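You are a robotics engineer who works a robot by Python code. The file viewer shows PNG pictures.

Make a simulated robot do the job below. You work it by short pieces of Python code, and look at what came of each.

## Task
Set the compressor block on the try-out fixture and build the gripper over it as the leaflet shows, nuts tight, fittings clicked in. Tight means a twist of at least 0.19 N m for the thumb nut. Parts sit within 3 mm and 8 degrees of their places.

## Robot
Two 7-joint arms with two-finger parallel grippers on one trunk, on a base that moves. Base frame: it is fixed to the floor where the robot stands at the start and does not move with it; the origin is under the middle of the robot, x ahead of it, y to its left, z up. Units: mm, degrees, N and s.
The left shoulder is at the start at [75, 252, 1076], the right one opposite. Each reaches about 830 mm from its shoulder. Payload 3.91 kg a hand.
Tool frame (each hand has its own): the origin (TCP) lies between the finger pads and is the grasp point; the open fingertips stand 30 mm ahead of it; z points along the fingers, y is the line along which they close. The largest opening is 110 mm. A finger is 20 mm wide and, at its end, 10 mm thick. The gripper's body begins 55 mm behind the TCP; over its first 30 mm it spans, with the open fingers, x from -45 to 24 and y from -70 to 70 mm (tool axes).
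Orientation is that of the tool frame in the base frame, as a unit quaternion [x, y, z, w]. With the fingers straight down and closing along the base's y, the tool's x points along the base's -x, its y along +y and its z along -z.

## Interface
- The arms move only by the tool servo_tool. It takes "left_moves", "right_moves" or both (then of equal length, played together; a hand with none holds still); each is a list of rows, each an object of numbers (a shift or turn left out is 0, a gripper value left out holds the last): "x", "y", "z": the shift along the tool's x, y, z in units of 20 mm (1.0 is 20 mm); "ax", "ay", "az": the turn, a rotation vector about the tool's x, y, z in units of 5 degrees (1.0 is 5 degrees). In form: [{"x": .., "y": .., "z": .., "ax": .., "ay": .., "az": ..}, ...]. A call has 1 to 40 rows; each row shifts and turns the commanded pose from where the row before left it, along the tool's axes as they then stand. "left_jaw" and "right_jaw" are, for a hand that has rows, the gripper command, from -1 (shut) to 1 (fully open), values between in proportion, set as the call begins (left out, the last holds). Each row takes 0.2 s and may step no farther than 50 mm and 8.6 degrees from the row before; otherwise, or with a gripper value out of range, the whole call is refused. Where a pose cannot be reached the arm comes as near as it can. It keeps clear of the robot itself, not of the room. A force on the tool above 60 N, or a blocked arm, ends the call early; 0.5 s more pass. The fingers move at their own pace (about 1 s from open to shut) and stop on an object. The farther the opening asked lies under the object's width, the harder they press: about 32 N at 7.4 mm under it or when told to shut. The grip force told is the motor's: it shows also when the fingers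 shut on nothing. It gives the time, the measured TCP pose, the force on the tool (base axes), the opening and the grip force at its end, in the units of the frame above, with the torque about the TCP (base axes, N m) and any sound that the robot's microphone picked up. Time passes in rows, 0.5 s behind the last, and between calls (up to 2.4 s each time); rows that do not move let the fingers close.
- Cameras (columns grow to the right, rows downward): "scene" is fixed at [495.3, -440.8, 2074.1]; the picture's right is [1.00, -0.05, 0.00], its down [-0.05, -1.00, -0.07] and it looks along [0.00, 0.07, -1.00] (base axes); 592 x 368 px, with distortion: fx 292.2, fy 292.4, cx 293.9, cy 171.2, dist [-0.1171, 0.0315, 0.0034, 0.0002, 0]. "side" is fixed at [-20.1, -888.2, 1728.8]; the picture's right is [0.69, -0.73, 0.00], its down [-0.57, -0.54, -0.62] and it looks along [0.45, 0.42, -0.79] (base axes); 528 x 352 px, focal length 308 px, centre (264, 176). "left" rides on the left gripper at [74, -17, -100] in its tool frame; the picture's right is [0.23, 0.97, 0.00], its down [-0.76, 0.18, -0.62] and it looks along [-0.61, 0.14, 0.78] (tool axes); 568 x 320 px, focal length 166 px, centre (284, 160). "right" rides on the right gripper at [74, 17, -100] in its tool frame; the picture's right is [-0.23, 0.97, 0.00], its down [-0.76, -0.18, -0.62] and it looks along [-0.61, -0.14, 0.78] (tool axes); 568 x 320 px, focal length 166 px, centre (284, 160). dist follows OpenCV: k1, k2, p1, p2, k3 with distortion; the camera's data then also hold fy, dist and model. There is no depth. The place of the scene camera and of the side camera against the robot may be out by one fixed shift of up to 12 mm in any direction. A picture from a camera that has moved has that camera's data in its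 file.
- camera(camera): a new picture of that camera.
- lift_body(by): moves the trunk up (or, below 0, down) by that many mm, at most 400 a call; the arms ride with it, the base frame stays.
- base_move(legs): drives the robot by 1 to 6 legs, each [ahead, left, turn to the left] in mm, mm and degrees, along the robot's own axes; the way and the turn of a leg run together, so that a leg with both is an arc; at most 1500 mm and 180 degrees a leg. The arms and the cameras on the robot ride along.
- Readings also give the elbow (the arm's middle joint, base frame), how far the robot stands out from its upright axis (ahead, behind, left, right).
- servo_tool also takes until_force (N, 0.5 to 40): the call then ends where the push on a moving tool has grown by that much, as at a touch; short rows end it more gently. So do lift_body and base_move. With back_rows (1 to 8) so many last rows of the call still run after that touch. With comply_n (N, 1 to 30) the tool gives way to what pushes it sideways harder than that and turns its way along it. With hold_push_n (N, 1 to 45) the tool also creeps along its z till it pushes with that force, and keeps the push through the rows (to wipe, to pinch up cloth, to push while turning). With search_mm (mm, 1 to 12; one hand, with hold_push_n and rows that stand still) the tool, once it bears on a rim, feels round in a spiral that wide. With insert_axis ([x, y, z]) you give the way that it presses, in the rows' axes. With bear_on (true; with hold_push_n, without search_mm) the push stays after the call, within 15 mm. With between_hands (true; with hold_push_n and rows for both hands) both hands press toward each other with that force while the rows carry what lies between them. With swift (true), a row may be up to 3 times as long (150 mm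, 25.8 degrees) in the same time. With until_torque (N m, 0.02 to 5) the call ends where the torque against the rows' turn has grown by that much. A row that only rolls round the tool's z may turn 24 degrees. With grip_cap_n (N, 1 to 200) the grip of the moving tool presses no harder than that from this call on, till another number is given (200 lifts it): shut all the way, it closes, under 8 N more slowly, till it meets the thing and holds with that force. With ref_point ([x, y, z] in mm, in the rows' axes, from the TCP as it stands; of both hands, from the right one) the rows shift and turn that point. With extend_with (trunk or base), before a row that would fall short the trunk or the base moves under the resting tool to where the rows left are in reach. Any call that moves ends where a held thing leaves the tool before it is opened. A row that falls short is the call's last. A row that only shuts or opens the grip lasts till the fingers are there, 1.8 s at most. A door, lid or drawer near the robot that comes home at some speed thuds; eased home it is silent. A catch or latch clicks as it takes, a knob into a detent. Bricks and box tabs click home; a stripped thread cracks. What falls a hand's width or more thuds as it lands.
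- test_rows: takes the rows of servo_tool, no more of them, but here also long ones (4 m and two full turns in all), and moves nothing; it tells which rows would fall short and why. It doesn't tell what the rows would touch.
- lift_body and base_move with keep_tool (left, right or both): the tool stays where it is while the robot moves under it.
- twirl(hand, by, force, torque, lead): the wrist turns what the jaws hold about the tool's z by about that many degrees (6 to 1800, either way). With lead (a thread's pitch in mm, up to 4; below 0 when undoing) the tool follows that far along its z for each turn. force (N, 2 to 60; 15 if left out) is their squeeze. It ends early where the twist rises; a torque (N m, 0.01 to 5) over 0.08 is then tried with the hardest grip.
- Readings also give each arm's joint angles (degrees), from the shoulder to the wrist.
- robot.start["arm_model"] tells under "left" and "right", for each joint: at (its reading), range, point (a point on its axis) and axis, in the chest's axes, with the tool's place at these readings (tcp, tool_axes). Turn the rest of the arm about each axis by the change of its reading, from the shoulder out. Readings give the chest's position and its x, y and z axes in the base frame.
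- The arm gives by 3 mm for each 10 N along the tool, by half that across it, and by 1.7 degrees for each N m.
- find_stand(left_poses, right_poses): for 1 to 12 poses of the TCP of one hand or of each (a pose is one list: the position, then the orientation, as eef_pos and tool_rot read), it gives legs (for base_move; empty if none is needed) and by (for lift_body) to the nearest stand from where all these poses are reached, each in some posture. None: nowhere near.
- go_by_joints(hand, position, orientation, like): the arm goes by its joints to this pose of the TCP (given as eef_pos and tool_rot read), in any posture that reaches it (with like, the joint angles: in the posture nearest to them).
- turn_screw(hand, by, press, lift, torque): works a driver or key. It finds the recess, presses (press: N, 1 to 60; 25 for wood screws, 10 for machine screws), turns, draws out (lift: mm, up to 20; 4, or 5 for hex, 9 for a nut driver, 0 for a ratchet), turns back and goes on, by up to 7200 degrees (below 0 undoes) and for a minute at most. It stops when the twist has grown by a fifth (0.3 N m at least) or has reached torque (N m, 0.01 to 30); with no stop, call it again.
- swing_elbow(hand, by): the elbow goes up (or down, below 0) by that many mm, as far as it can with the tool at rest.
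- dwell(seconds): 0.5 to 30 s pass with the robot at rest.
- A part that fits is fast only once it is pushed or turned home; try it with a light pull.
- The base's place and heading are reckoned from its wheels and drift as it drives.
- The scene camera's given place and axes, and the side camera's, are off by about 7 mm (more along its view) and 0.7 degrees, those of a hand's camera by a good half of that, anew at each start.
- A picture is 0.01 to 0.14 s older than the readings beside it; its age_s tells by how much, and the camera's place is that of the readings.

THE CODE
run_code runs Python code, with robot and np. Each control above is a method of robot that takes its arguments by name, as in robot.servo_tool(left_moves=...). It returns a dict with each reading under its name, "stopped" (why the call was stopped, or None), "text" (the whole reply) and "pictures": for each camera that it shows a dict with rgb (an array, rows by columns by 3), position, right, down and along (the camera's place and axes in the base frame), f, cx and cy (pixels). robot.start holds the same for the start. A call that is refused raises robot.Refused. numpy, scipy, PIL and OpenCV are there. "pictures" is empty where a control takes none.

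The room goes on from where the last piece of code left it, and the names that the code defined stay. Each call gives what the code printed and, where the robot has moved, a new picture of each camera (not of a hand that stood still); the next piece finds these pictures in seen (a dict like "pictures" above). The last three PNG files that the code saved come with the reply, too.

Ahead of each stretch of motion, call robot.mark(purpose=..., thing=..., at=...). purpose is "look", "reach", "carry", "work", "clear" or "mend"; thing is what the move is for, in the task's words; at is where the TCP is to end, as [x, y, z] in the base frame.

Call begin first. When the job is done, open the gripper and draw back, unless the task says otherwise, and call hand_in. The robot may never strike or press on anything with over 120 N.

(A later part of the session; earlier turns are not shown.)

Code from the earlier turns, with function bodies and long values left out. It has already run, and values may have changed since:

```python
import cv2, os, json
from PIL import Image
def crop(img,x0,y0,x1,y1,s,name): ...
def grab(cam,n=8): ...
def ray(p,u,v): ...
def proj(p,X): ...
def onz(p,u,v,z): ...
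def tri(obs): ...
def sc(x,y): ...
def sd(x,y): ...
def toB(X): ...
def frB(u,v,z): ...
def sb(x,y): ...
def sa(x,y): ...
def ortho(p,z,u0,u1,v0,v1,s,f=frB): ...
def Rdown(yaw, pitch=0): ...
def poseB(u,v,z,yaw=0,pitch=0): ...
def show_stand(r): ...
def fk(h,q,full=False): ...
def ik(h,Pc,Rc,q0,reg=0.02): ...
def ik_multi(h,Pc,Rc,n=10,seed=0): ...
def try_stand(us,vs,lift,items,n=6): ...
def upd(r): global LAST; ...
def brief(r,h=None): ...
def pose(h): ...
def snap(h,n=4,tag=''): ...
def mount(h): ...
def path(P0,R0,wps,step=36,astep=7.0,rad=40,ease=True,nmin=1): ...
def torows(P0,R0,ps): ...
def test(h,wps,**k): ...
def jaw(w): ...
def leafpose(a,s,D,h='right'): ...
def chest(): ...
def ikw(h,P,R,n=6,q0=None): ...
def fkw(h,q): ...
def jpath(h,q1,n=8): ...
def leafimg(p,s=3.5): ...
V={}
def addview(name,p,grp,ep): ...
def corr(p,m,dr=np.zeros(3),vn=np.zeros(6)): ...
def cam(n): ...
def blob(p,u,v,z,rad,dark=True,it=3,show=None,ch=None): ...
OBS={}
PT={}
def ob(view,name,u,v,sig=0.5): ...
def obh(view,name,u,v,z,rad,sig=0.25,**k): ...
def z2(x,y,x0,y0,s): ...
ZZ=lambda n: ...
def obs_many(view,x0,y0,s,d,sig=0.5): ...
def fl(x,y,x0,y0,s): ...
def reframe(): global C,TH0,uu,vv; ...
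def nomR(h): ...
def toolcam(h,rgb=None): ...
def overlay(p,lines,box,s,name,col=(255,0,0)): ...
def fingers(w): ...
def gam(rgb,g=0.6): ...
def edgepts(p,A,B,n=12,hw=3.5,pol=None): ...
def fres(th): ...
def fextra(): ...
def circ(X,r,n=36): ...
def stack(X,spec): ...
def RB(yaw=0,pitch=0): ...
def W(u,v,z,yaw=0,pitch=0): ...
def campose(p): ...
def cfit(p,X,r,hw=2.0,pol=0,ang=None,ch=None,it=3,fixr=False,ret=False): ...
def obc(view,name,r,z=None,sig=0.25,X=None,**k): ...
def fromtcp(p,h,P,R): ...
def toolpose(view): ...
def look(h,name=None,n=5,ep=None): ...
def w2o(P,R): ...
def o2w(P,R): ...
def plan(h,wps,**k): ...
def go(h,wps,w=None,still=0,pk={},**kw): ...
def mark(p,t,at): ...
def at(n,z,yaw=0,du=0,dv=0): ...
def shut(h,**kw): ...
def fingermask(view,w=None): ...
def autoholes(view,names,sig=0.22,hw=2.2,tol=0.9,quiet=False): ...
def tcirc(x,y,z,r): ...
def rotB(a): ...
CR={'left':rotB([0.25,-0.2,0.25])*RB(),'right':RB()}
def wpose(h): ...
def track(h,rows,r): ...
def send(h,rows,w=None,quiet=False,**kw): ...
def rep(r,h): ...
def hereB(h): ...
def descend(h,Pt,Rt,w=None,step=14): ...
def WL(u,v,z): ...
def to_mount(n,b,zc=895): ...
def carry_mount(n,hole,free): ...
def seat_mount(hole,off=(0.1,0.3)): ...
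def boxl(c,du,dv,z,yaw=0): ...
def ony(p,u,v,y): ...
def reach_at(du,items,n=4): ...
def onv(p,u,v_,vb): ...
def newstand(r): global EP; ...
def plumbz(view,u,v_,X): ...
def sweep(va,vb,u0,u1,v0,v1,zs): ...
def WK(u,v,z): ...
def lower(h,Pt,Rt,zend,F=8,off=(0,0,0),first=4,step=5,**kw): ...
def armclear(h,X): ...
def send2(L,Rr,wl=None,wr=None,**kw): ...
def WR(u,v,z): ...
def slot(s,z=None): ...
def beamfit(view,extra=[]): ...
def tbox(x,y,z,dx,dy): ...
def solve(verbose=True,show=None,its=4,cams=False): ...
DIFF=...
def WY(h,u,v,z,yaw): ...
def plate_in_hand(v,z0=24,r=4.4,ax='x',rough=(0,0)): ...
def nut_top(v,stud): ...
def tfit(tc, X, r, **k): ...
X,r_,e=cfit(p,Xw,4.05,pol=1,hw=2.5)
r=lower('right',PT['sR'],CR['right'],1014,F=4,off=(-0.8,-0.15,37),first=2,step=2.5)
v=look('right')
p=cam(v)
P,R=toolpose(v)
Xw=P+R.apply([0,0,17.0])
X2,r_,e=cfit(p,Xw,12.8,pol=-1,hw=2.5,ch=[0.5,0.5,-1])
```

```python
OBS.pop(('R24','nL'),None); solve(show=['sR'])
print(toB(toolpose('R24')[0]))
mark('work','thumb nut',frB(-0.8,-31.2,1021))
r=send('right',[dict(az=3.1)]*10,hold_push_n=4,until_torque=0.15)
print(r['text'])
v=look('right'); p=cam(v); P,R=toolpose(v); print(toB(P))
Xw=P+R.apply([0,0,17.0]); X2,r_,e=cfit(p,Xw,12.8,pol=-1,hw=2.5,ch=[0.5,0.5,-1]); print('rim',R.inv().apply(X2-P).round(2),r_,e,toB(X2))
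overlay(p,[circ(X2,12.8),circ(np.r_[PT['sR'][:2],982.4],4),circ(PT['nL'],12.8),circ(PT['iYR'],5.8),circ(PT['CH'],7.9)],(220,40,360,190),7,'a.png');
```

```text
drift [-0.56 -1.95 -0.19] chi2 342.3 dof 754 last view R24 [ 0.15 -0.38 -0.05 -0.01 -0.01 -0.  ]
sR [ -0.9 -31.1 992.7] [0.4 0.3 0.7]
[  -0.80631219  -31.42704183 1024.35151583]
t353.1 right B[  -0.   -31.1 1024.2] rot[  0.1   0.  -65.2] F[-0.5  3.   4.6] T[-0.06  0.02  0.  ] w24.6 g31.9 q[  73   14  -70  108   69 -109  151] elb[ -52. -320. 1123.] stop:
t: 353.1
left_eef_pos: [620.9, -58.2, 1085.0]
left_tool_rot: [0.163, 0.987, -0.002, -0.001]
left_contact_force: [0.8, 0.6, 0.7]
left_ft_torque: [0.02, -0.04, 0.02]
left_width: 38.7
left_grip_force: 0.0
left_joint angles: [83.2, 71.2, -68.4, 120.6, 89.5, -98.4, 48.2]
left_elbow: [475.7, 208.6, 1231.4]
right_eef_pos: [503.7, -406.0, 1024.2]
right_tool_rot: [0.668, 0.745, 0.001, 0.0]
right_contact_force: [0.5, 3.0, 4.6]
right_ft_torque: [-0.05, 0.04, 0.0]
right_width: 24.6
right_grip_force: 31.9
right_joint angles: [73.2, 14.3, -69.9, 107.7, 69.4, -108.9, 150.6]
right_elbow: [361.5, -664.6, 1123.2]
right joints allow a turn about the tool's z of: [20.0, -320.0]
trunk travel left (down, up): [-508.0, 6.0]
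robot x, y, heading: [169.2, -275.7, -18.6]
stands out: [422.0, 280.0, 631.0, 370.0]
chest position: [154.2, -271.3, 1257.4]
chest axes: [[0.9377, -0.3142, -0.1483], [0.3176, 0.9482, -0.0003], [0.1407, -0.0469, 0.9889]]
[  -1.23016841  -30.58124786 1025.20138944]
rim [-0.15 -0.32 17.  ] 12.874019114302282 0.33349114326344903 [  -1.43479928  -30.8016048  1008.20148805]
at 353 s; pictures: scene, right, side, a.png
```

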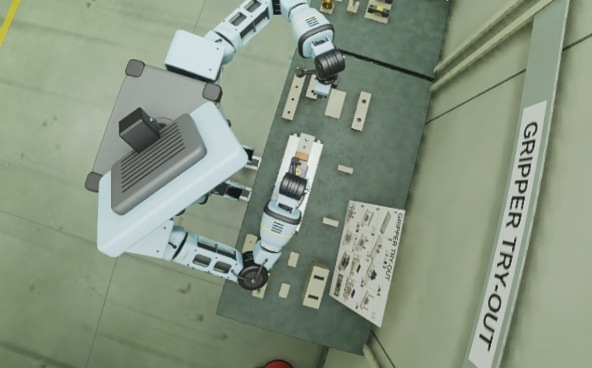

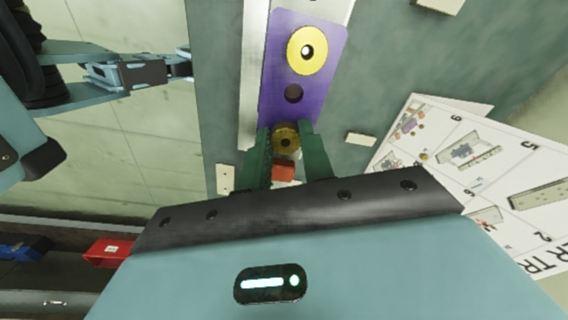

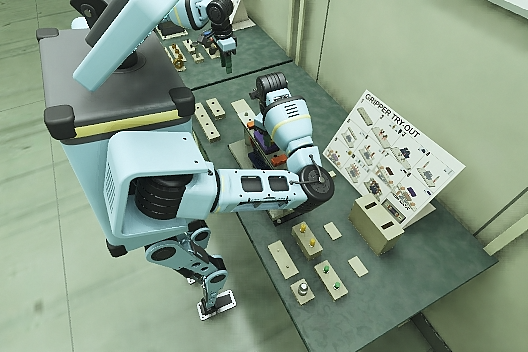

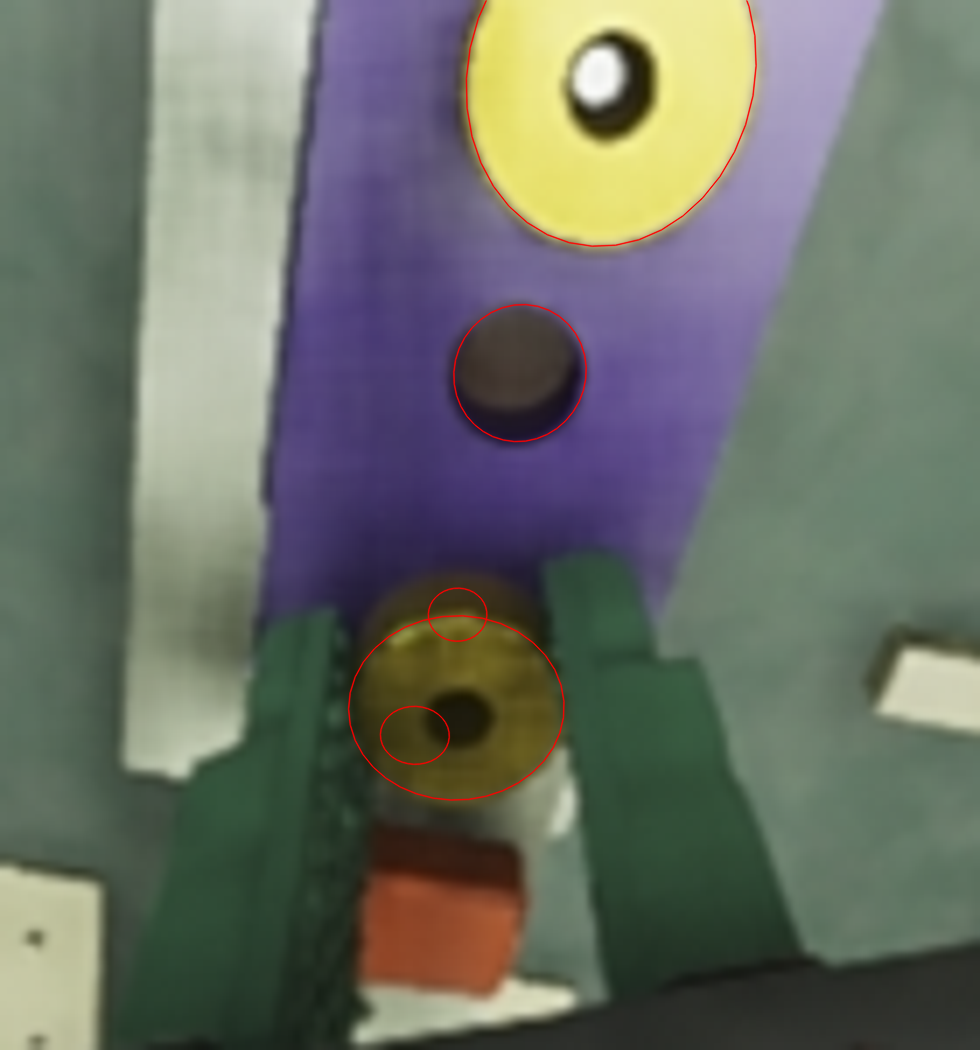

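```python
autoholes('R25',['CH']); obc('R25','nL',12.8,pol=-1,hw=2.5,ch=[0.5,0.5,-1]); solve(show=['sR','CH','nL']); print(toB(toolpose('R25')[0]), nut_top('R25','sR'))
mark('work','thumb nut',frB(-0.8,-31.2,1020.5))
r=robot.twirl(hand='right',by=1800,force=18,torque=0.27,lead=1.0); upd(r); CR['right']=o2w(*pose('right'))[1]; rep(r,'right'); print(r['stopped'])
v=look('right'); print(v,nut_top(v,'sR')); crop(gam(cam(v)['rgb'],0.8),200,40,380,200,6,'a.png')
```

```text
R25 CH d[-0.4 -0.3] r8.1 e0.05
R25 nL shift [-0.05  0.07] r 12.94 e 0.04
drift [-0.55 -1.95 -0.19] chi2 343.9 dof 758 last view R25 [ 0.23 -0.01 -0.2   0.   -0.01  0.01]
CH [ -0.2   1.4 982.9] [0.4 0.4 0.7]
nL [  -0.6   33.1 1003.9] [0.4 0.4 0.7]
sR [ -0.9 -31.1 992.7] [0.4 0.3 0.7]
[  -0.97280033  -30.49661762 1024.99735962] ((np.float64(1008.6432125965646), np.float64(0.1163934538266129)), np.float64(4.235468867379847))
t417.2 right B[  -0.6  -32.6 1020. ] rot[ -0.2   0.7 -65.8] F[-0.1 -0.   0. ] T[ 0.01 -0.03  0.01] w38.4 g0.0 q[  67   12  -63  107   64 -115  148] elb[ -66. -305. 1092.] stop:
   >> ['fingers rolled: 1080.0', 'strokes: 7']
None
R26 ((np.float64(1005.606139251968), np.float64(0.45946804743364134)), np.float64(4.080562507968759))
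at 417 s; pictures: scene, right, side, a.png
```

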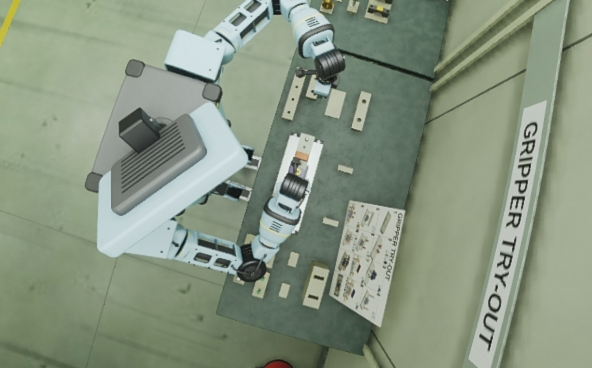

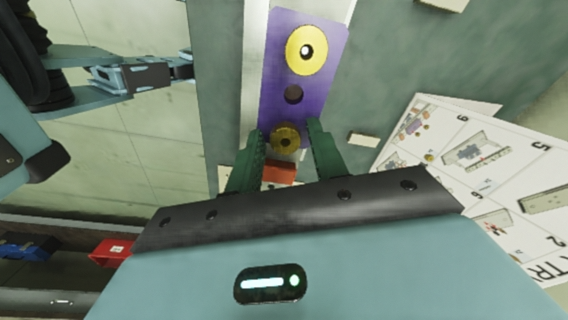

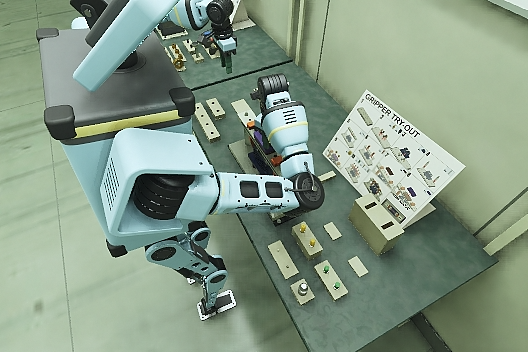

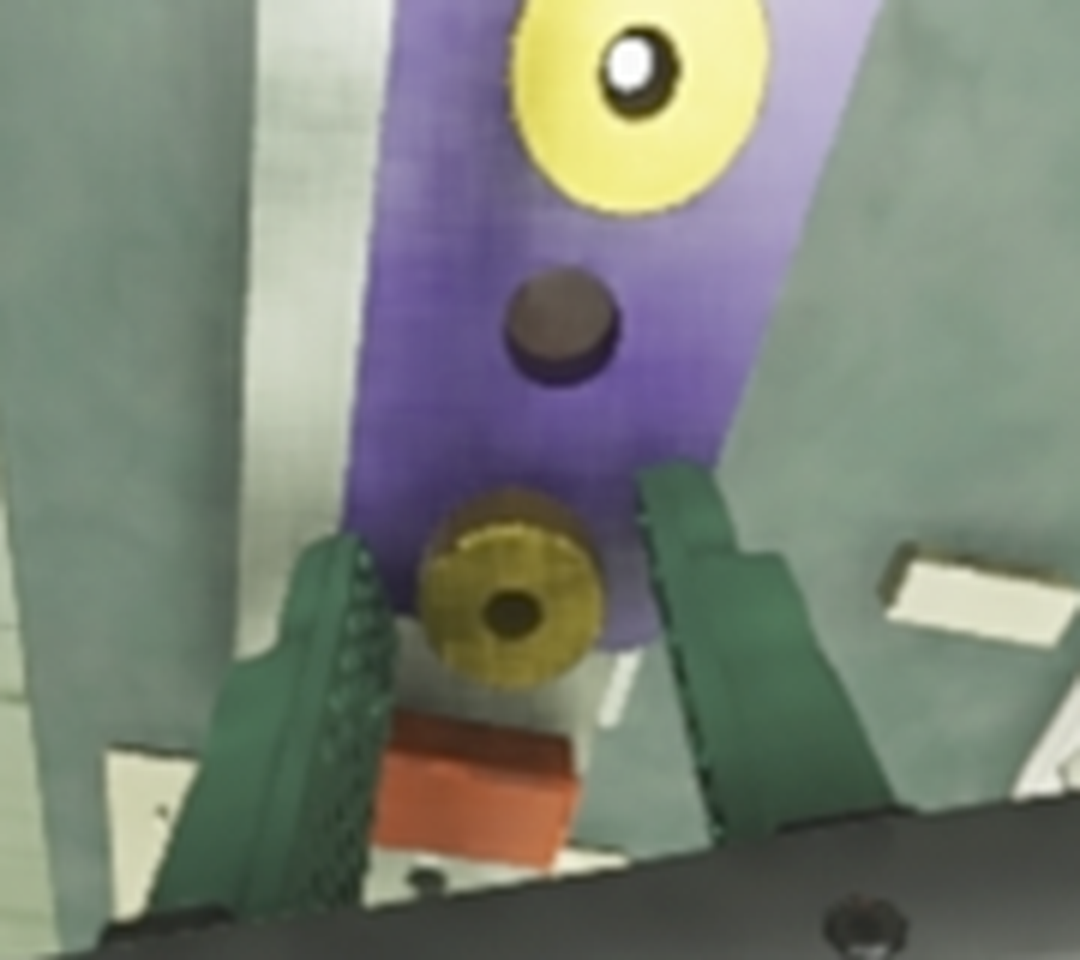

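```python
r=robot.twirl(hand='right',by=1800,force=18,torque=0.27,lead=1.0); upd(r); CR['right']=o2w(*pose('right'))[1]; rep(r,'right'); print(r['stopped'])
v=look('right'); print(v); crop(gam(cam(v)['rgb'],0.8),200,20,380,200,6,'a.png'); autoholes(v,['CH','iYL','iYR','iGR','iGL'])
```

```text
t449.2 right B[  -0.7  -33.2 1019.8] rot[ 0.   0.7 42.4] F[0.  0.2 0.6] T[-0.01 -0.01 -0.02] w39.3 g0.1 q[  74   14  -71  107   70 -108   43] elb[ -53. -318. 1127.] stop:the twist at the wrist rose to the torque asked for
   >> ['fingers rolled: 246.0', 'strokes: 4', 'stopped: the twist at the wrist rose to the torque asked for']
the twist at the wrist rose to the torque asked for
R27
R27 iYR d[0.2 0.6] r5.9 e0.11; iGR d[0.2 0.9] r4.9 e0.06
at 449 s; pictures: scene, right, side, a.png
```

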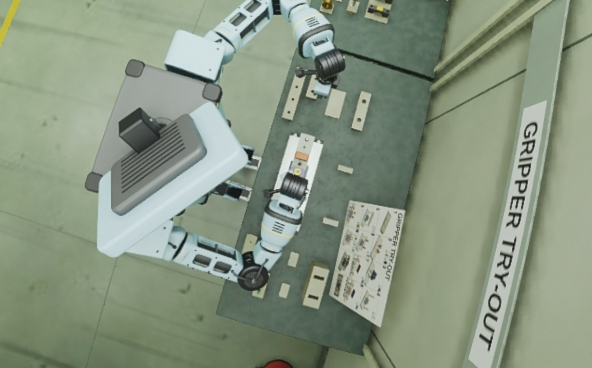

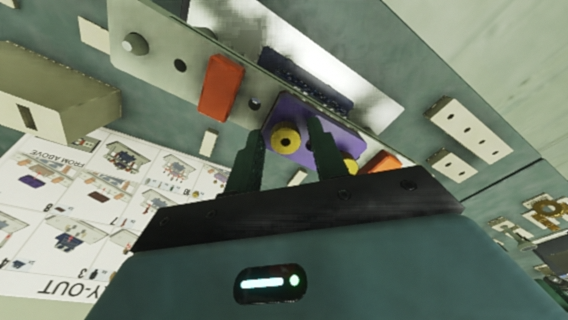

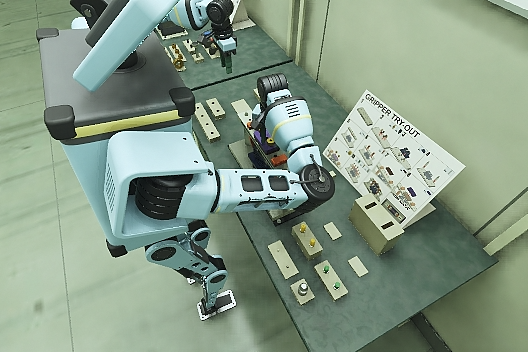

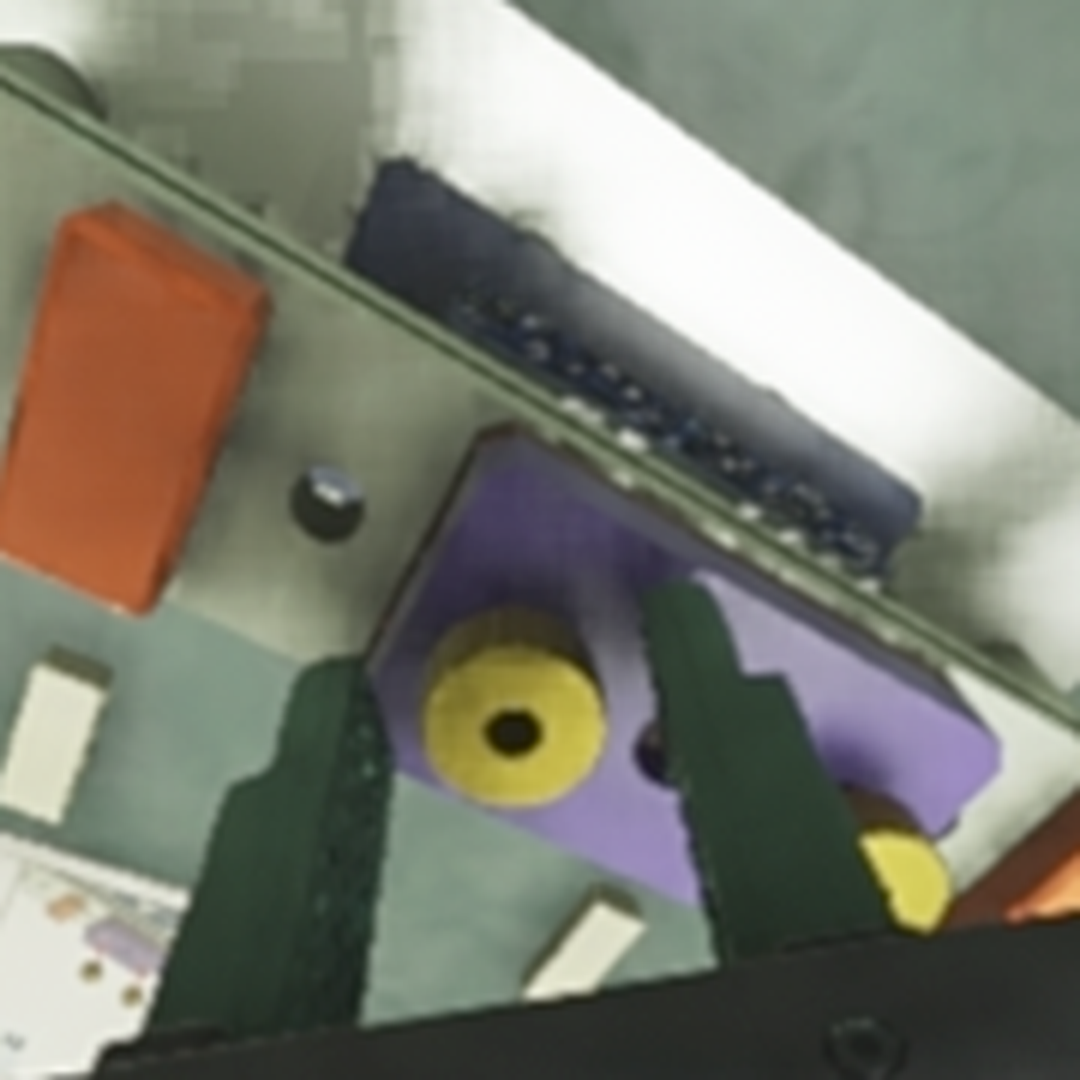

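```python
solve(show=['sR']); print(nut_top('R27','sR'))
Fg={'y1':frB(-15,-285,858),'y2':frB(-15,-345,858),'g1':frB(-15,-425,835),'g2':frB(-15,-485,835),'si':PT['silver']}
for v in V:
    if v[0]!='R': continue
    p=cam(v); s=[]
    for n,X in Fg.items():
        d=(X-p['position'])@p['along']
        if d<20: continue
        px=proj(p,X)[0]
        if 5<px[0]<563 and 5<px[1]<315 and not fingermask(v)[int(px[1]),int(px[0])]: s.append(f"{n}({px[0]:.0f},{px[1]:.0f},d{d:.0f})")
    if s: print(v,V[v]['ep'],toB(p['position']).round(),' '.join(s))
```

```text
drift [-0.57 -1.96 -0.19] chi2 345.3 dof 762 last view R27 [-0.43 -0.42  0.33 -0.02  0.01 -0.01]
sR [ -0.9 -31.1 992.7] [0.4 0.3 0.7]
((np.float64(1004.5845526711273), np.float64(0.025114072701211465)), np.float64(3.9212736009424543))
R0 0 [-245. -123. 1114.] y1(189,163,d330) y2(158,160,d325) g1(123,150,d337) g2(91,147,d333) si(83,104,d280)
R1 1 [-189. -438. 1214.] y1(369,106,d363) y2(341,112,d371) g1(304,116,d400) g2(280,121,d408) si(287,78,d349)
R4 1 [ -11. -320. 1103.] y1(314,12,d183) y2(262,28,d192) g1(207,46,d221) g2(167,58,d230)
R8 3 [ -73.  114. 1226.] y1(119,110,d378) y2(97,116,d386) g1(79,119,d415) g2(60,124,d424) si(31,83,d365)
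R9 3 [ -71.  112. 1095.] y1(56,140,d274) y2(29,147,d282) g1(11,148,d311)
R11 3 [ -72.  -80. 1214.] y1(192,91,d341) y2(166,98,d349) g1(141,103,d378) g2(119,109,d386) si(96,60,d327)
R12 3 [ -73.  -80. 1093.] y1(157,116,d247) y2(124,125,d255) g1(94,129,d284) g2(67,136,d293) si(22,74,d233)
R13 3 [  64. -396.  953.] y2(451,86,d90)
R14 3 [  65. -399.  919.] y1(466,205,d101) y2(519,115,d65)
R17 3 [  29. -417.  954.] g2(133,13,d89)
R18 3 [ -75.   16. 1134.] y1(125,119,d294) y2(98,126,d302) g1(75,129,d331) g2(51,135,d339) si(11,84,d280)
R19 3 [ -74.   16. 1102.] y1(109,127,d268) y2(79,135,d276) g1(56,137,d305) g2(31,144,d313)
R20 3 [ -72.   16. 1165.] y1(136,112,d316) y2(109,119,d324) g1(87,122,d353) g2(65,128,d362) si(30,80,d303)
R21 3 [-132. -407.  960.] y2(159,166,d134) g1(92,46,d103)
R22 3 [-133. -405.  924.] y2(123,201,d104) g1(15,49,d74)
at 449 s; pictures: none, as the robot has not moved
```

```python
p=cam('R27'); X2,r_,e=cfit(p,np.r_[PT['sR'][:2],1004],12.8,pol=-1,hw=2.5,ch=[0.5,0.5,-1]); print(toB(X2),r_,plumbz('R27',*proj(p,X2)[0],PT['sR']))
crop(gam(cam('R4')['rgb'],0.8),140,0,350,100,7,'a.png')
crop(gam(cam('R1')['rgb'],0.8),255,55,395,145,10,'b.png')
crop(gam(cam('R21')['rgb'],0.8),0,0,280,240,5,'c.png')
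```

```text
[  -0.99831489  -31.16351917 1004.        ] 12.550734725335515 (np.float64(1003.7971258690127), np.float64(0.00024413145795203038))
at 449 s; pictures: a.png, b.png, c.png
```

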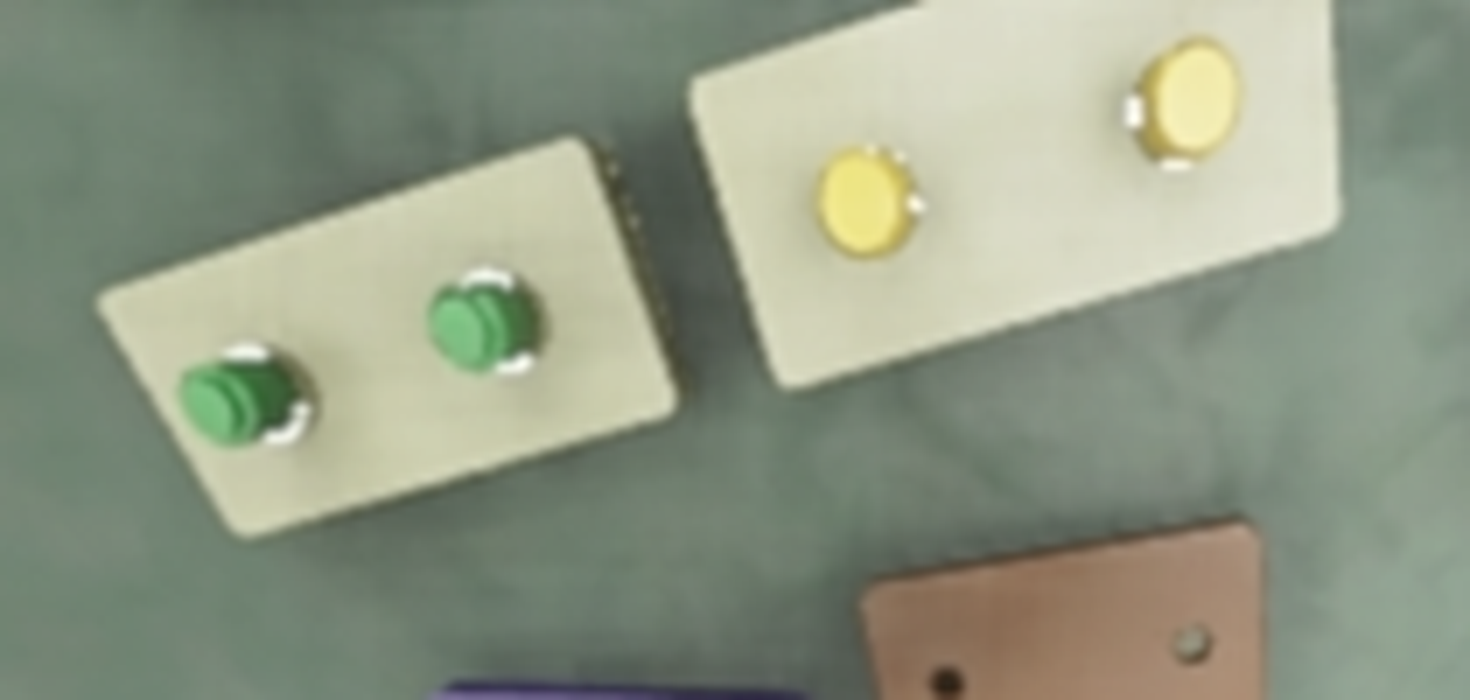

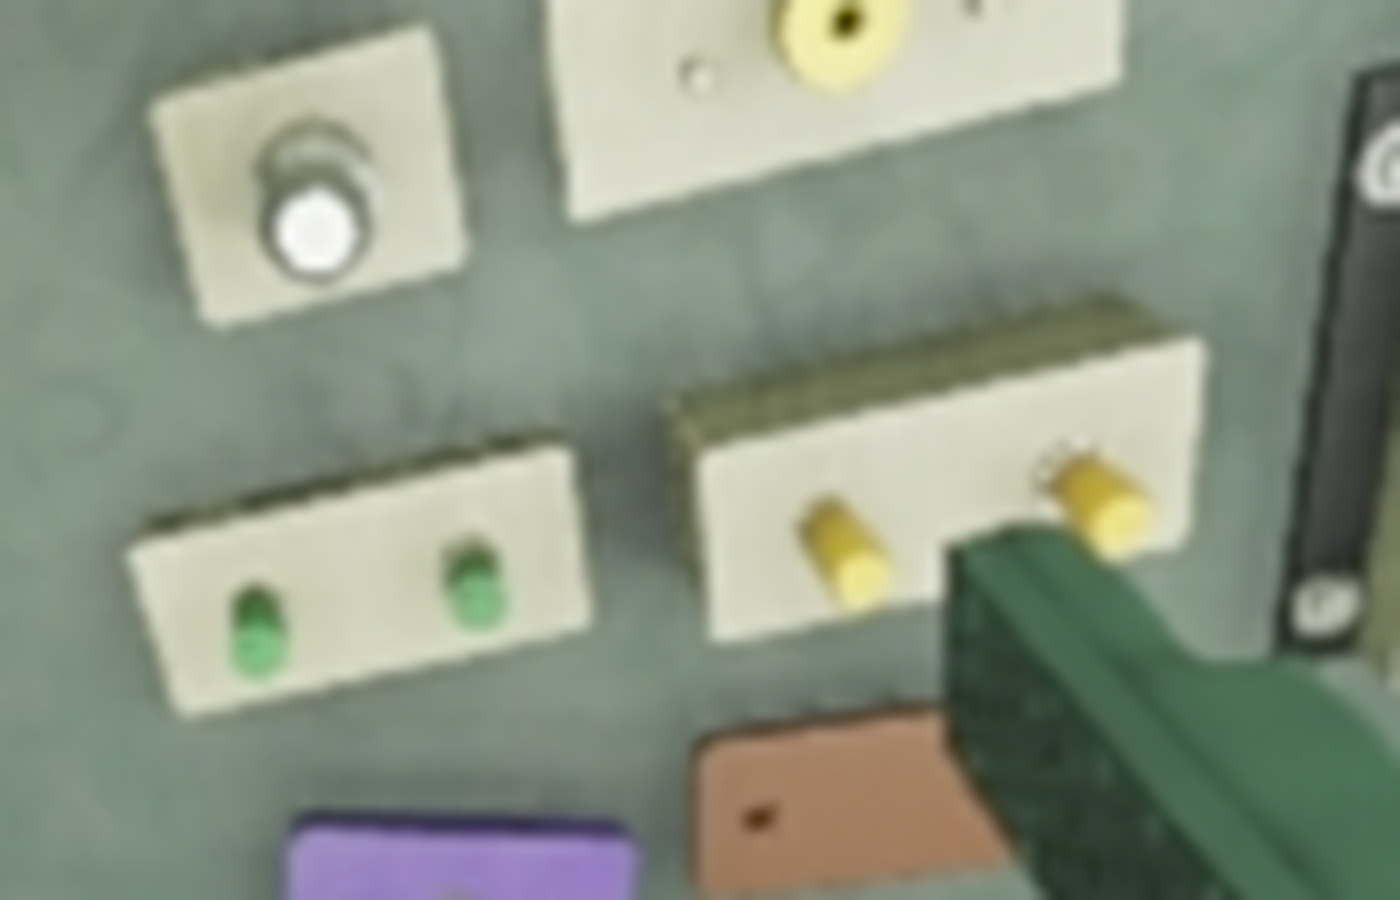

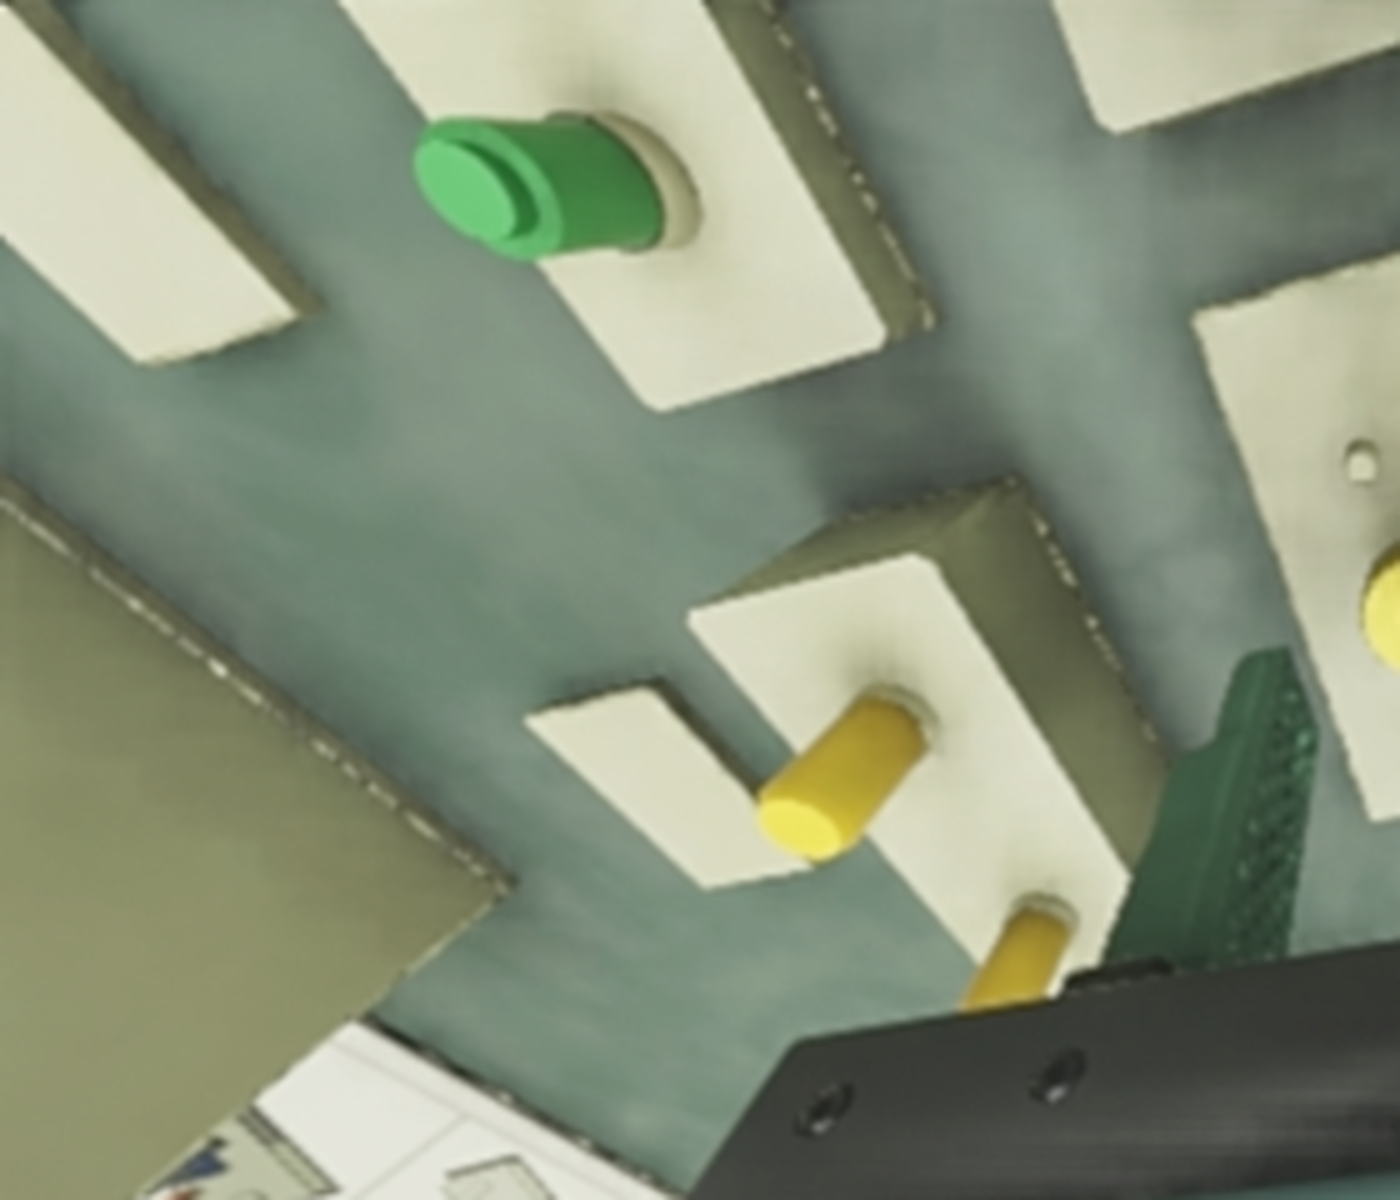

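```python
for v in V:
    if v[0] not in 'RL' : continue
    p=cam(v); X=(PT['lfBR']*0.75+PT['lfBL']*0.25)*0.85+0.15*PT['lfTR']; d=(X-p['position'])@p['along']
    if d>20:
        px=proj(p,X)[0]
        if 5<px[0]<563 and 5<px[1]<315 and not fingermask(v)[int(px[1]),int(px[0])] and d<330: print(v,px.round(),round(d))
import os; print([f for f in os.listdir('.') if f.endswith('png')])
```

```text
R2 [230.  24.] 323
R3 [214.  33.] 221
L7 [ 27. 224.] 301
L10 [ 92. 224.] 300
L11 [ 72. 243.] 273
L16 [ 43. 217.] 293
L17 [ 15. 238.] 263
L19 [ 59. 234.] 324
L20 [ 37. 252.] 296
R5 [296. 131.] 318
R7 [299. 151.] 292
R10 [346. 141.] 280
R13 [ 98. 178.] 185
R14 [ 71. 205.] 161
['a.png', 'c.png', 'b.png']
at 449 s; pictures: none, as the robot has not moved
```

```python
def rect(v,W_=1600,H_=1140,box=(0,0,1,1)):
    p=cam(v); a,b=np.meshgrid(np.linspace(box[0],box[2],W_),np.linspace(box[1],box[3],H_))
    X=((1-a)*(1-b))[...,None]*PT['lfTL']+(a*(1-b))[...,None]*PT['lfTR']+((1-a)*b)[...,None]*PT['lfBL']+(a*b)[...,None]*PT['lfBR']
    px=proj(p,X.reshape(-1,3)).reshape(H_,W_,2).astype(np.float32)
    return cv2.remap(p['rgb'],px[...,0],px[...,1],cv2.INTER_CUBIC)
Image.fromarray(rect('R3')).save('a.png'); Image.fromarray(rect('R13')).save('b.png')
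```

```text
at 449 s; pictures: a.png, b.png
```

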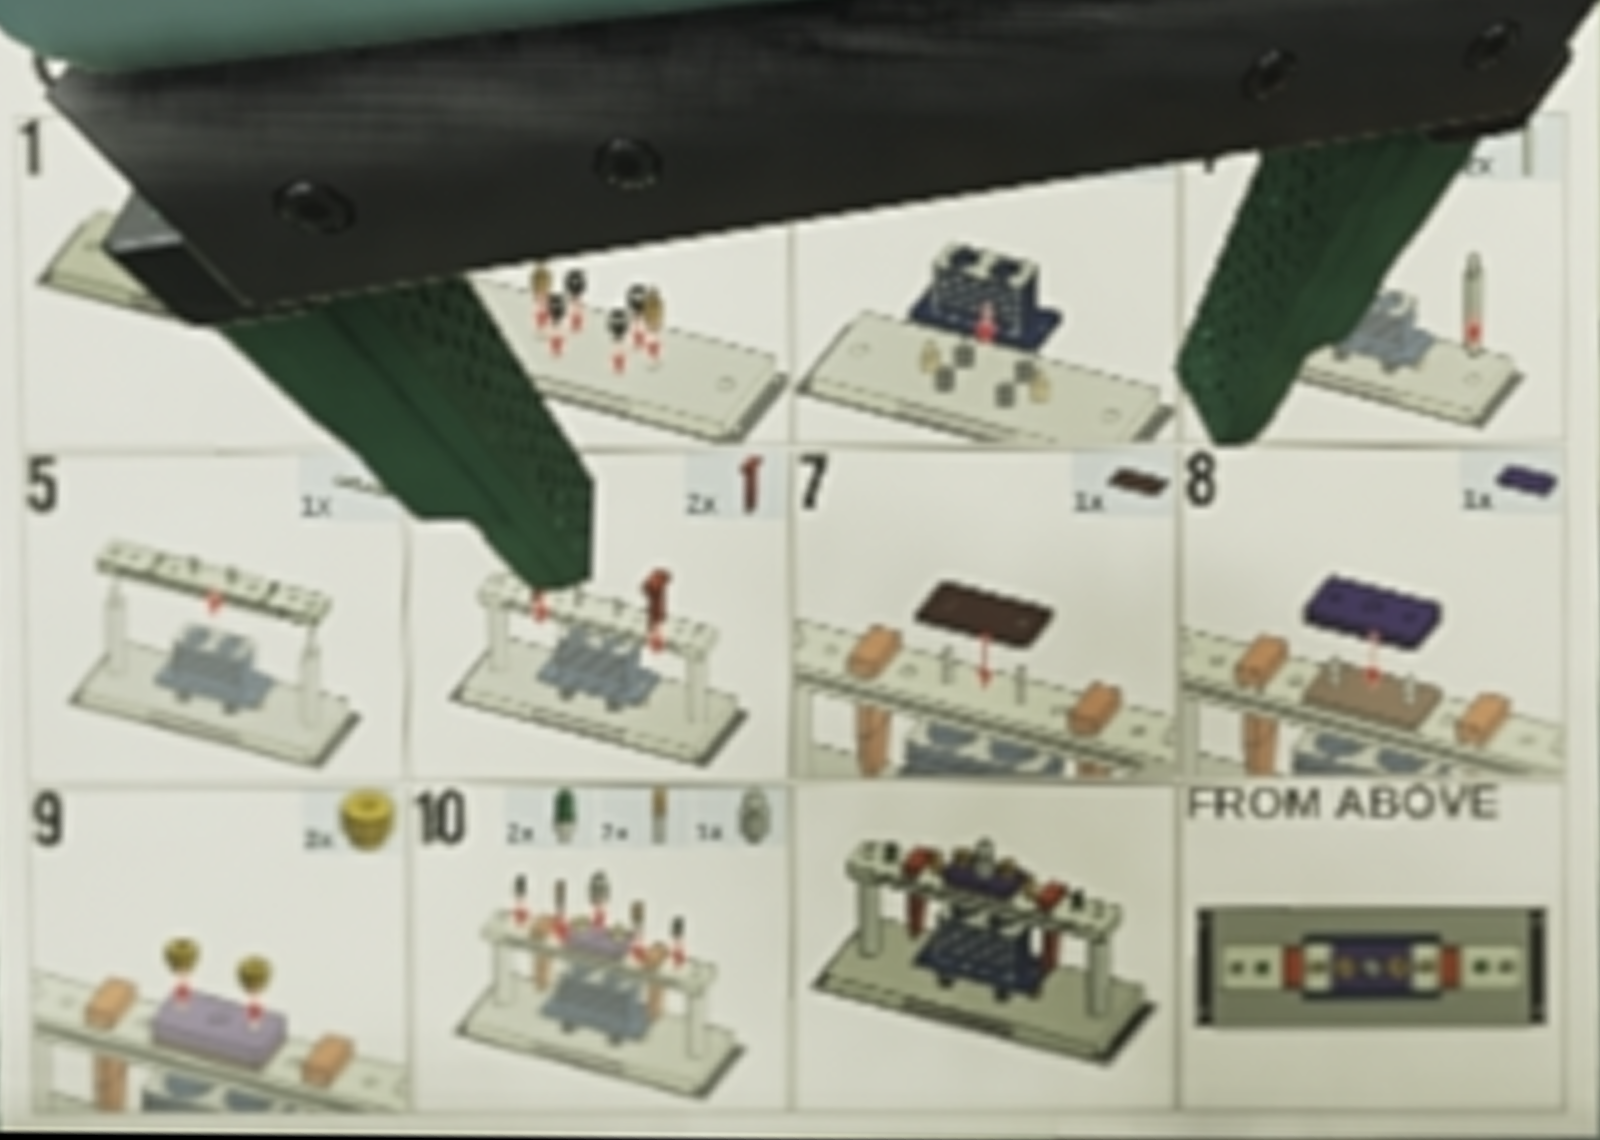

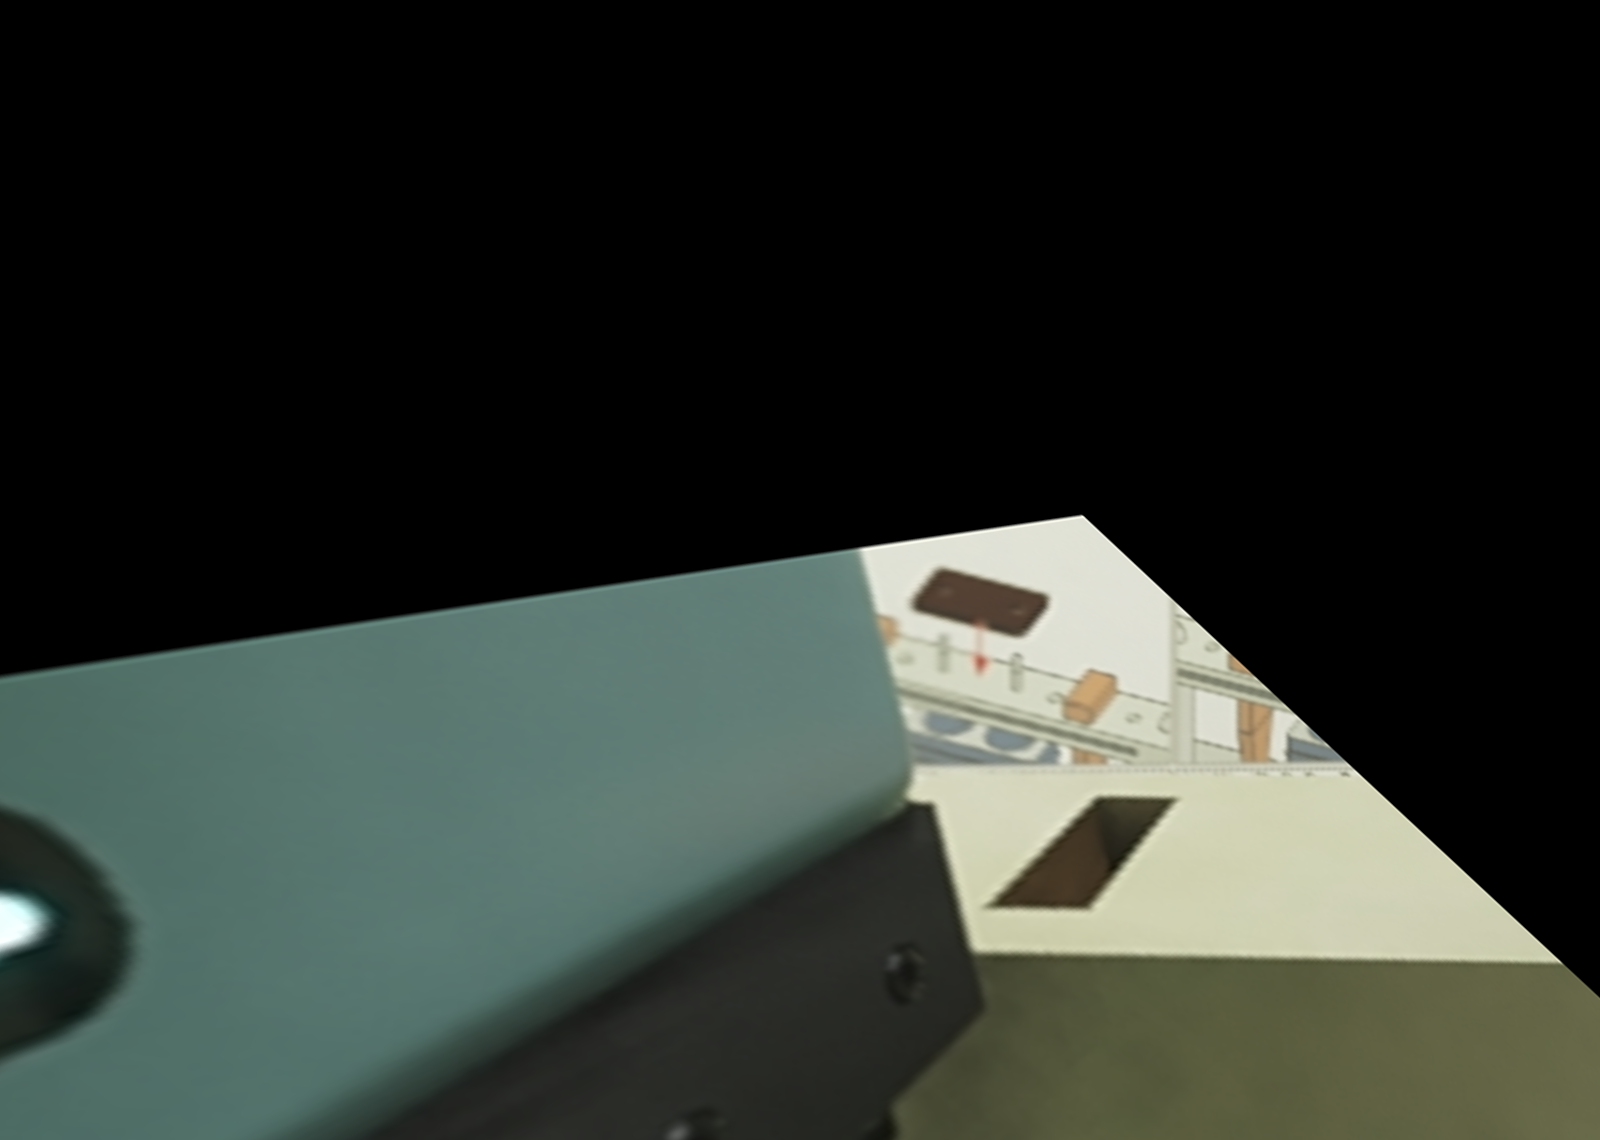

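```python
ims=[rect(v,700,600,(0.25,0.68,0.5,0.98)) for v in ['R3','R23','R24','R27']]
Image.fromarray(np.vstack([np.hstack(ims[:2]),np.hstack(ims[2:])])).save('a.png')
crop(gam(cam('R13')['rgb'],0.8),370,0,568,230,6,'b.png')
crop(gam(cam('R22')['rgb'],0.8),0,0,200,230,6,'c.png')
```

```text
at 449 s; pictures: a.png, b.png, c.png
```

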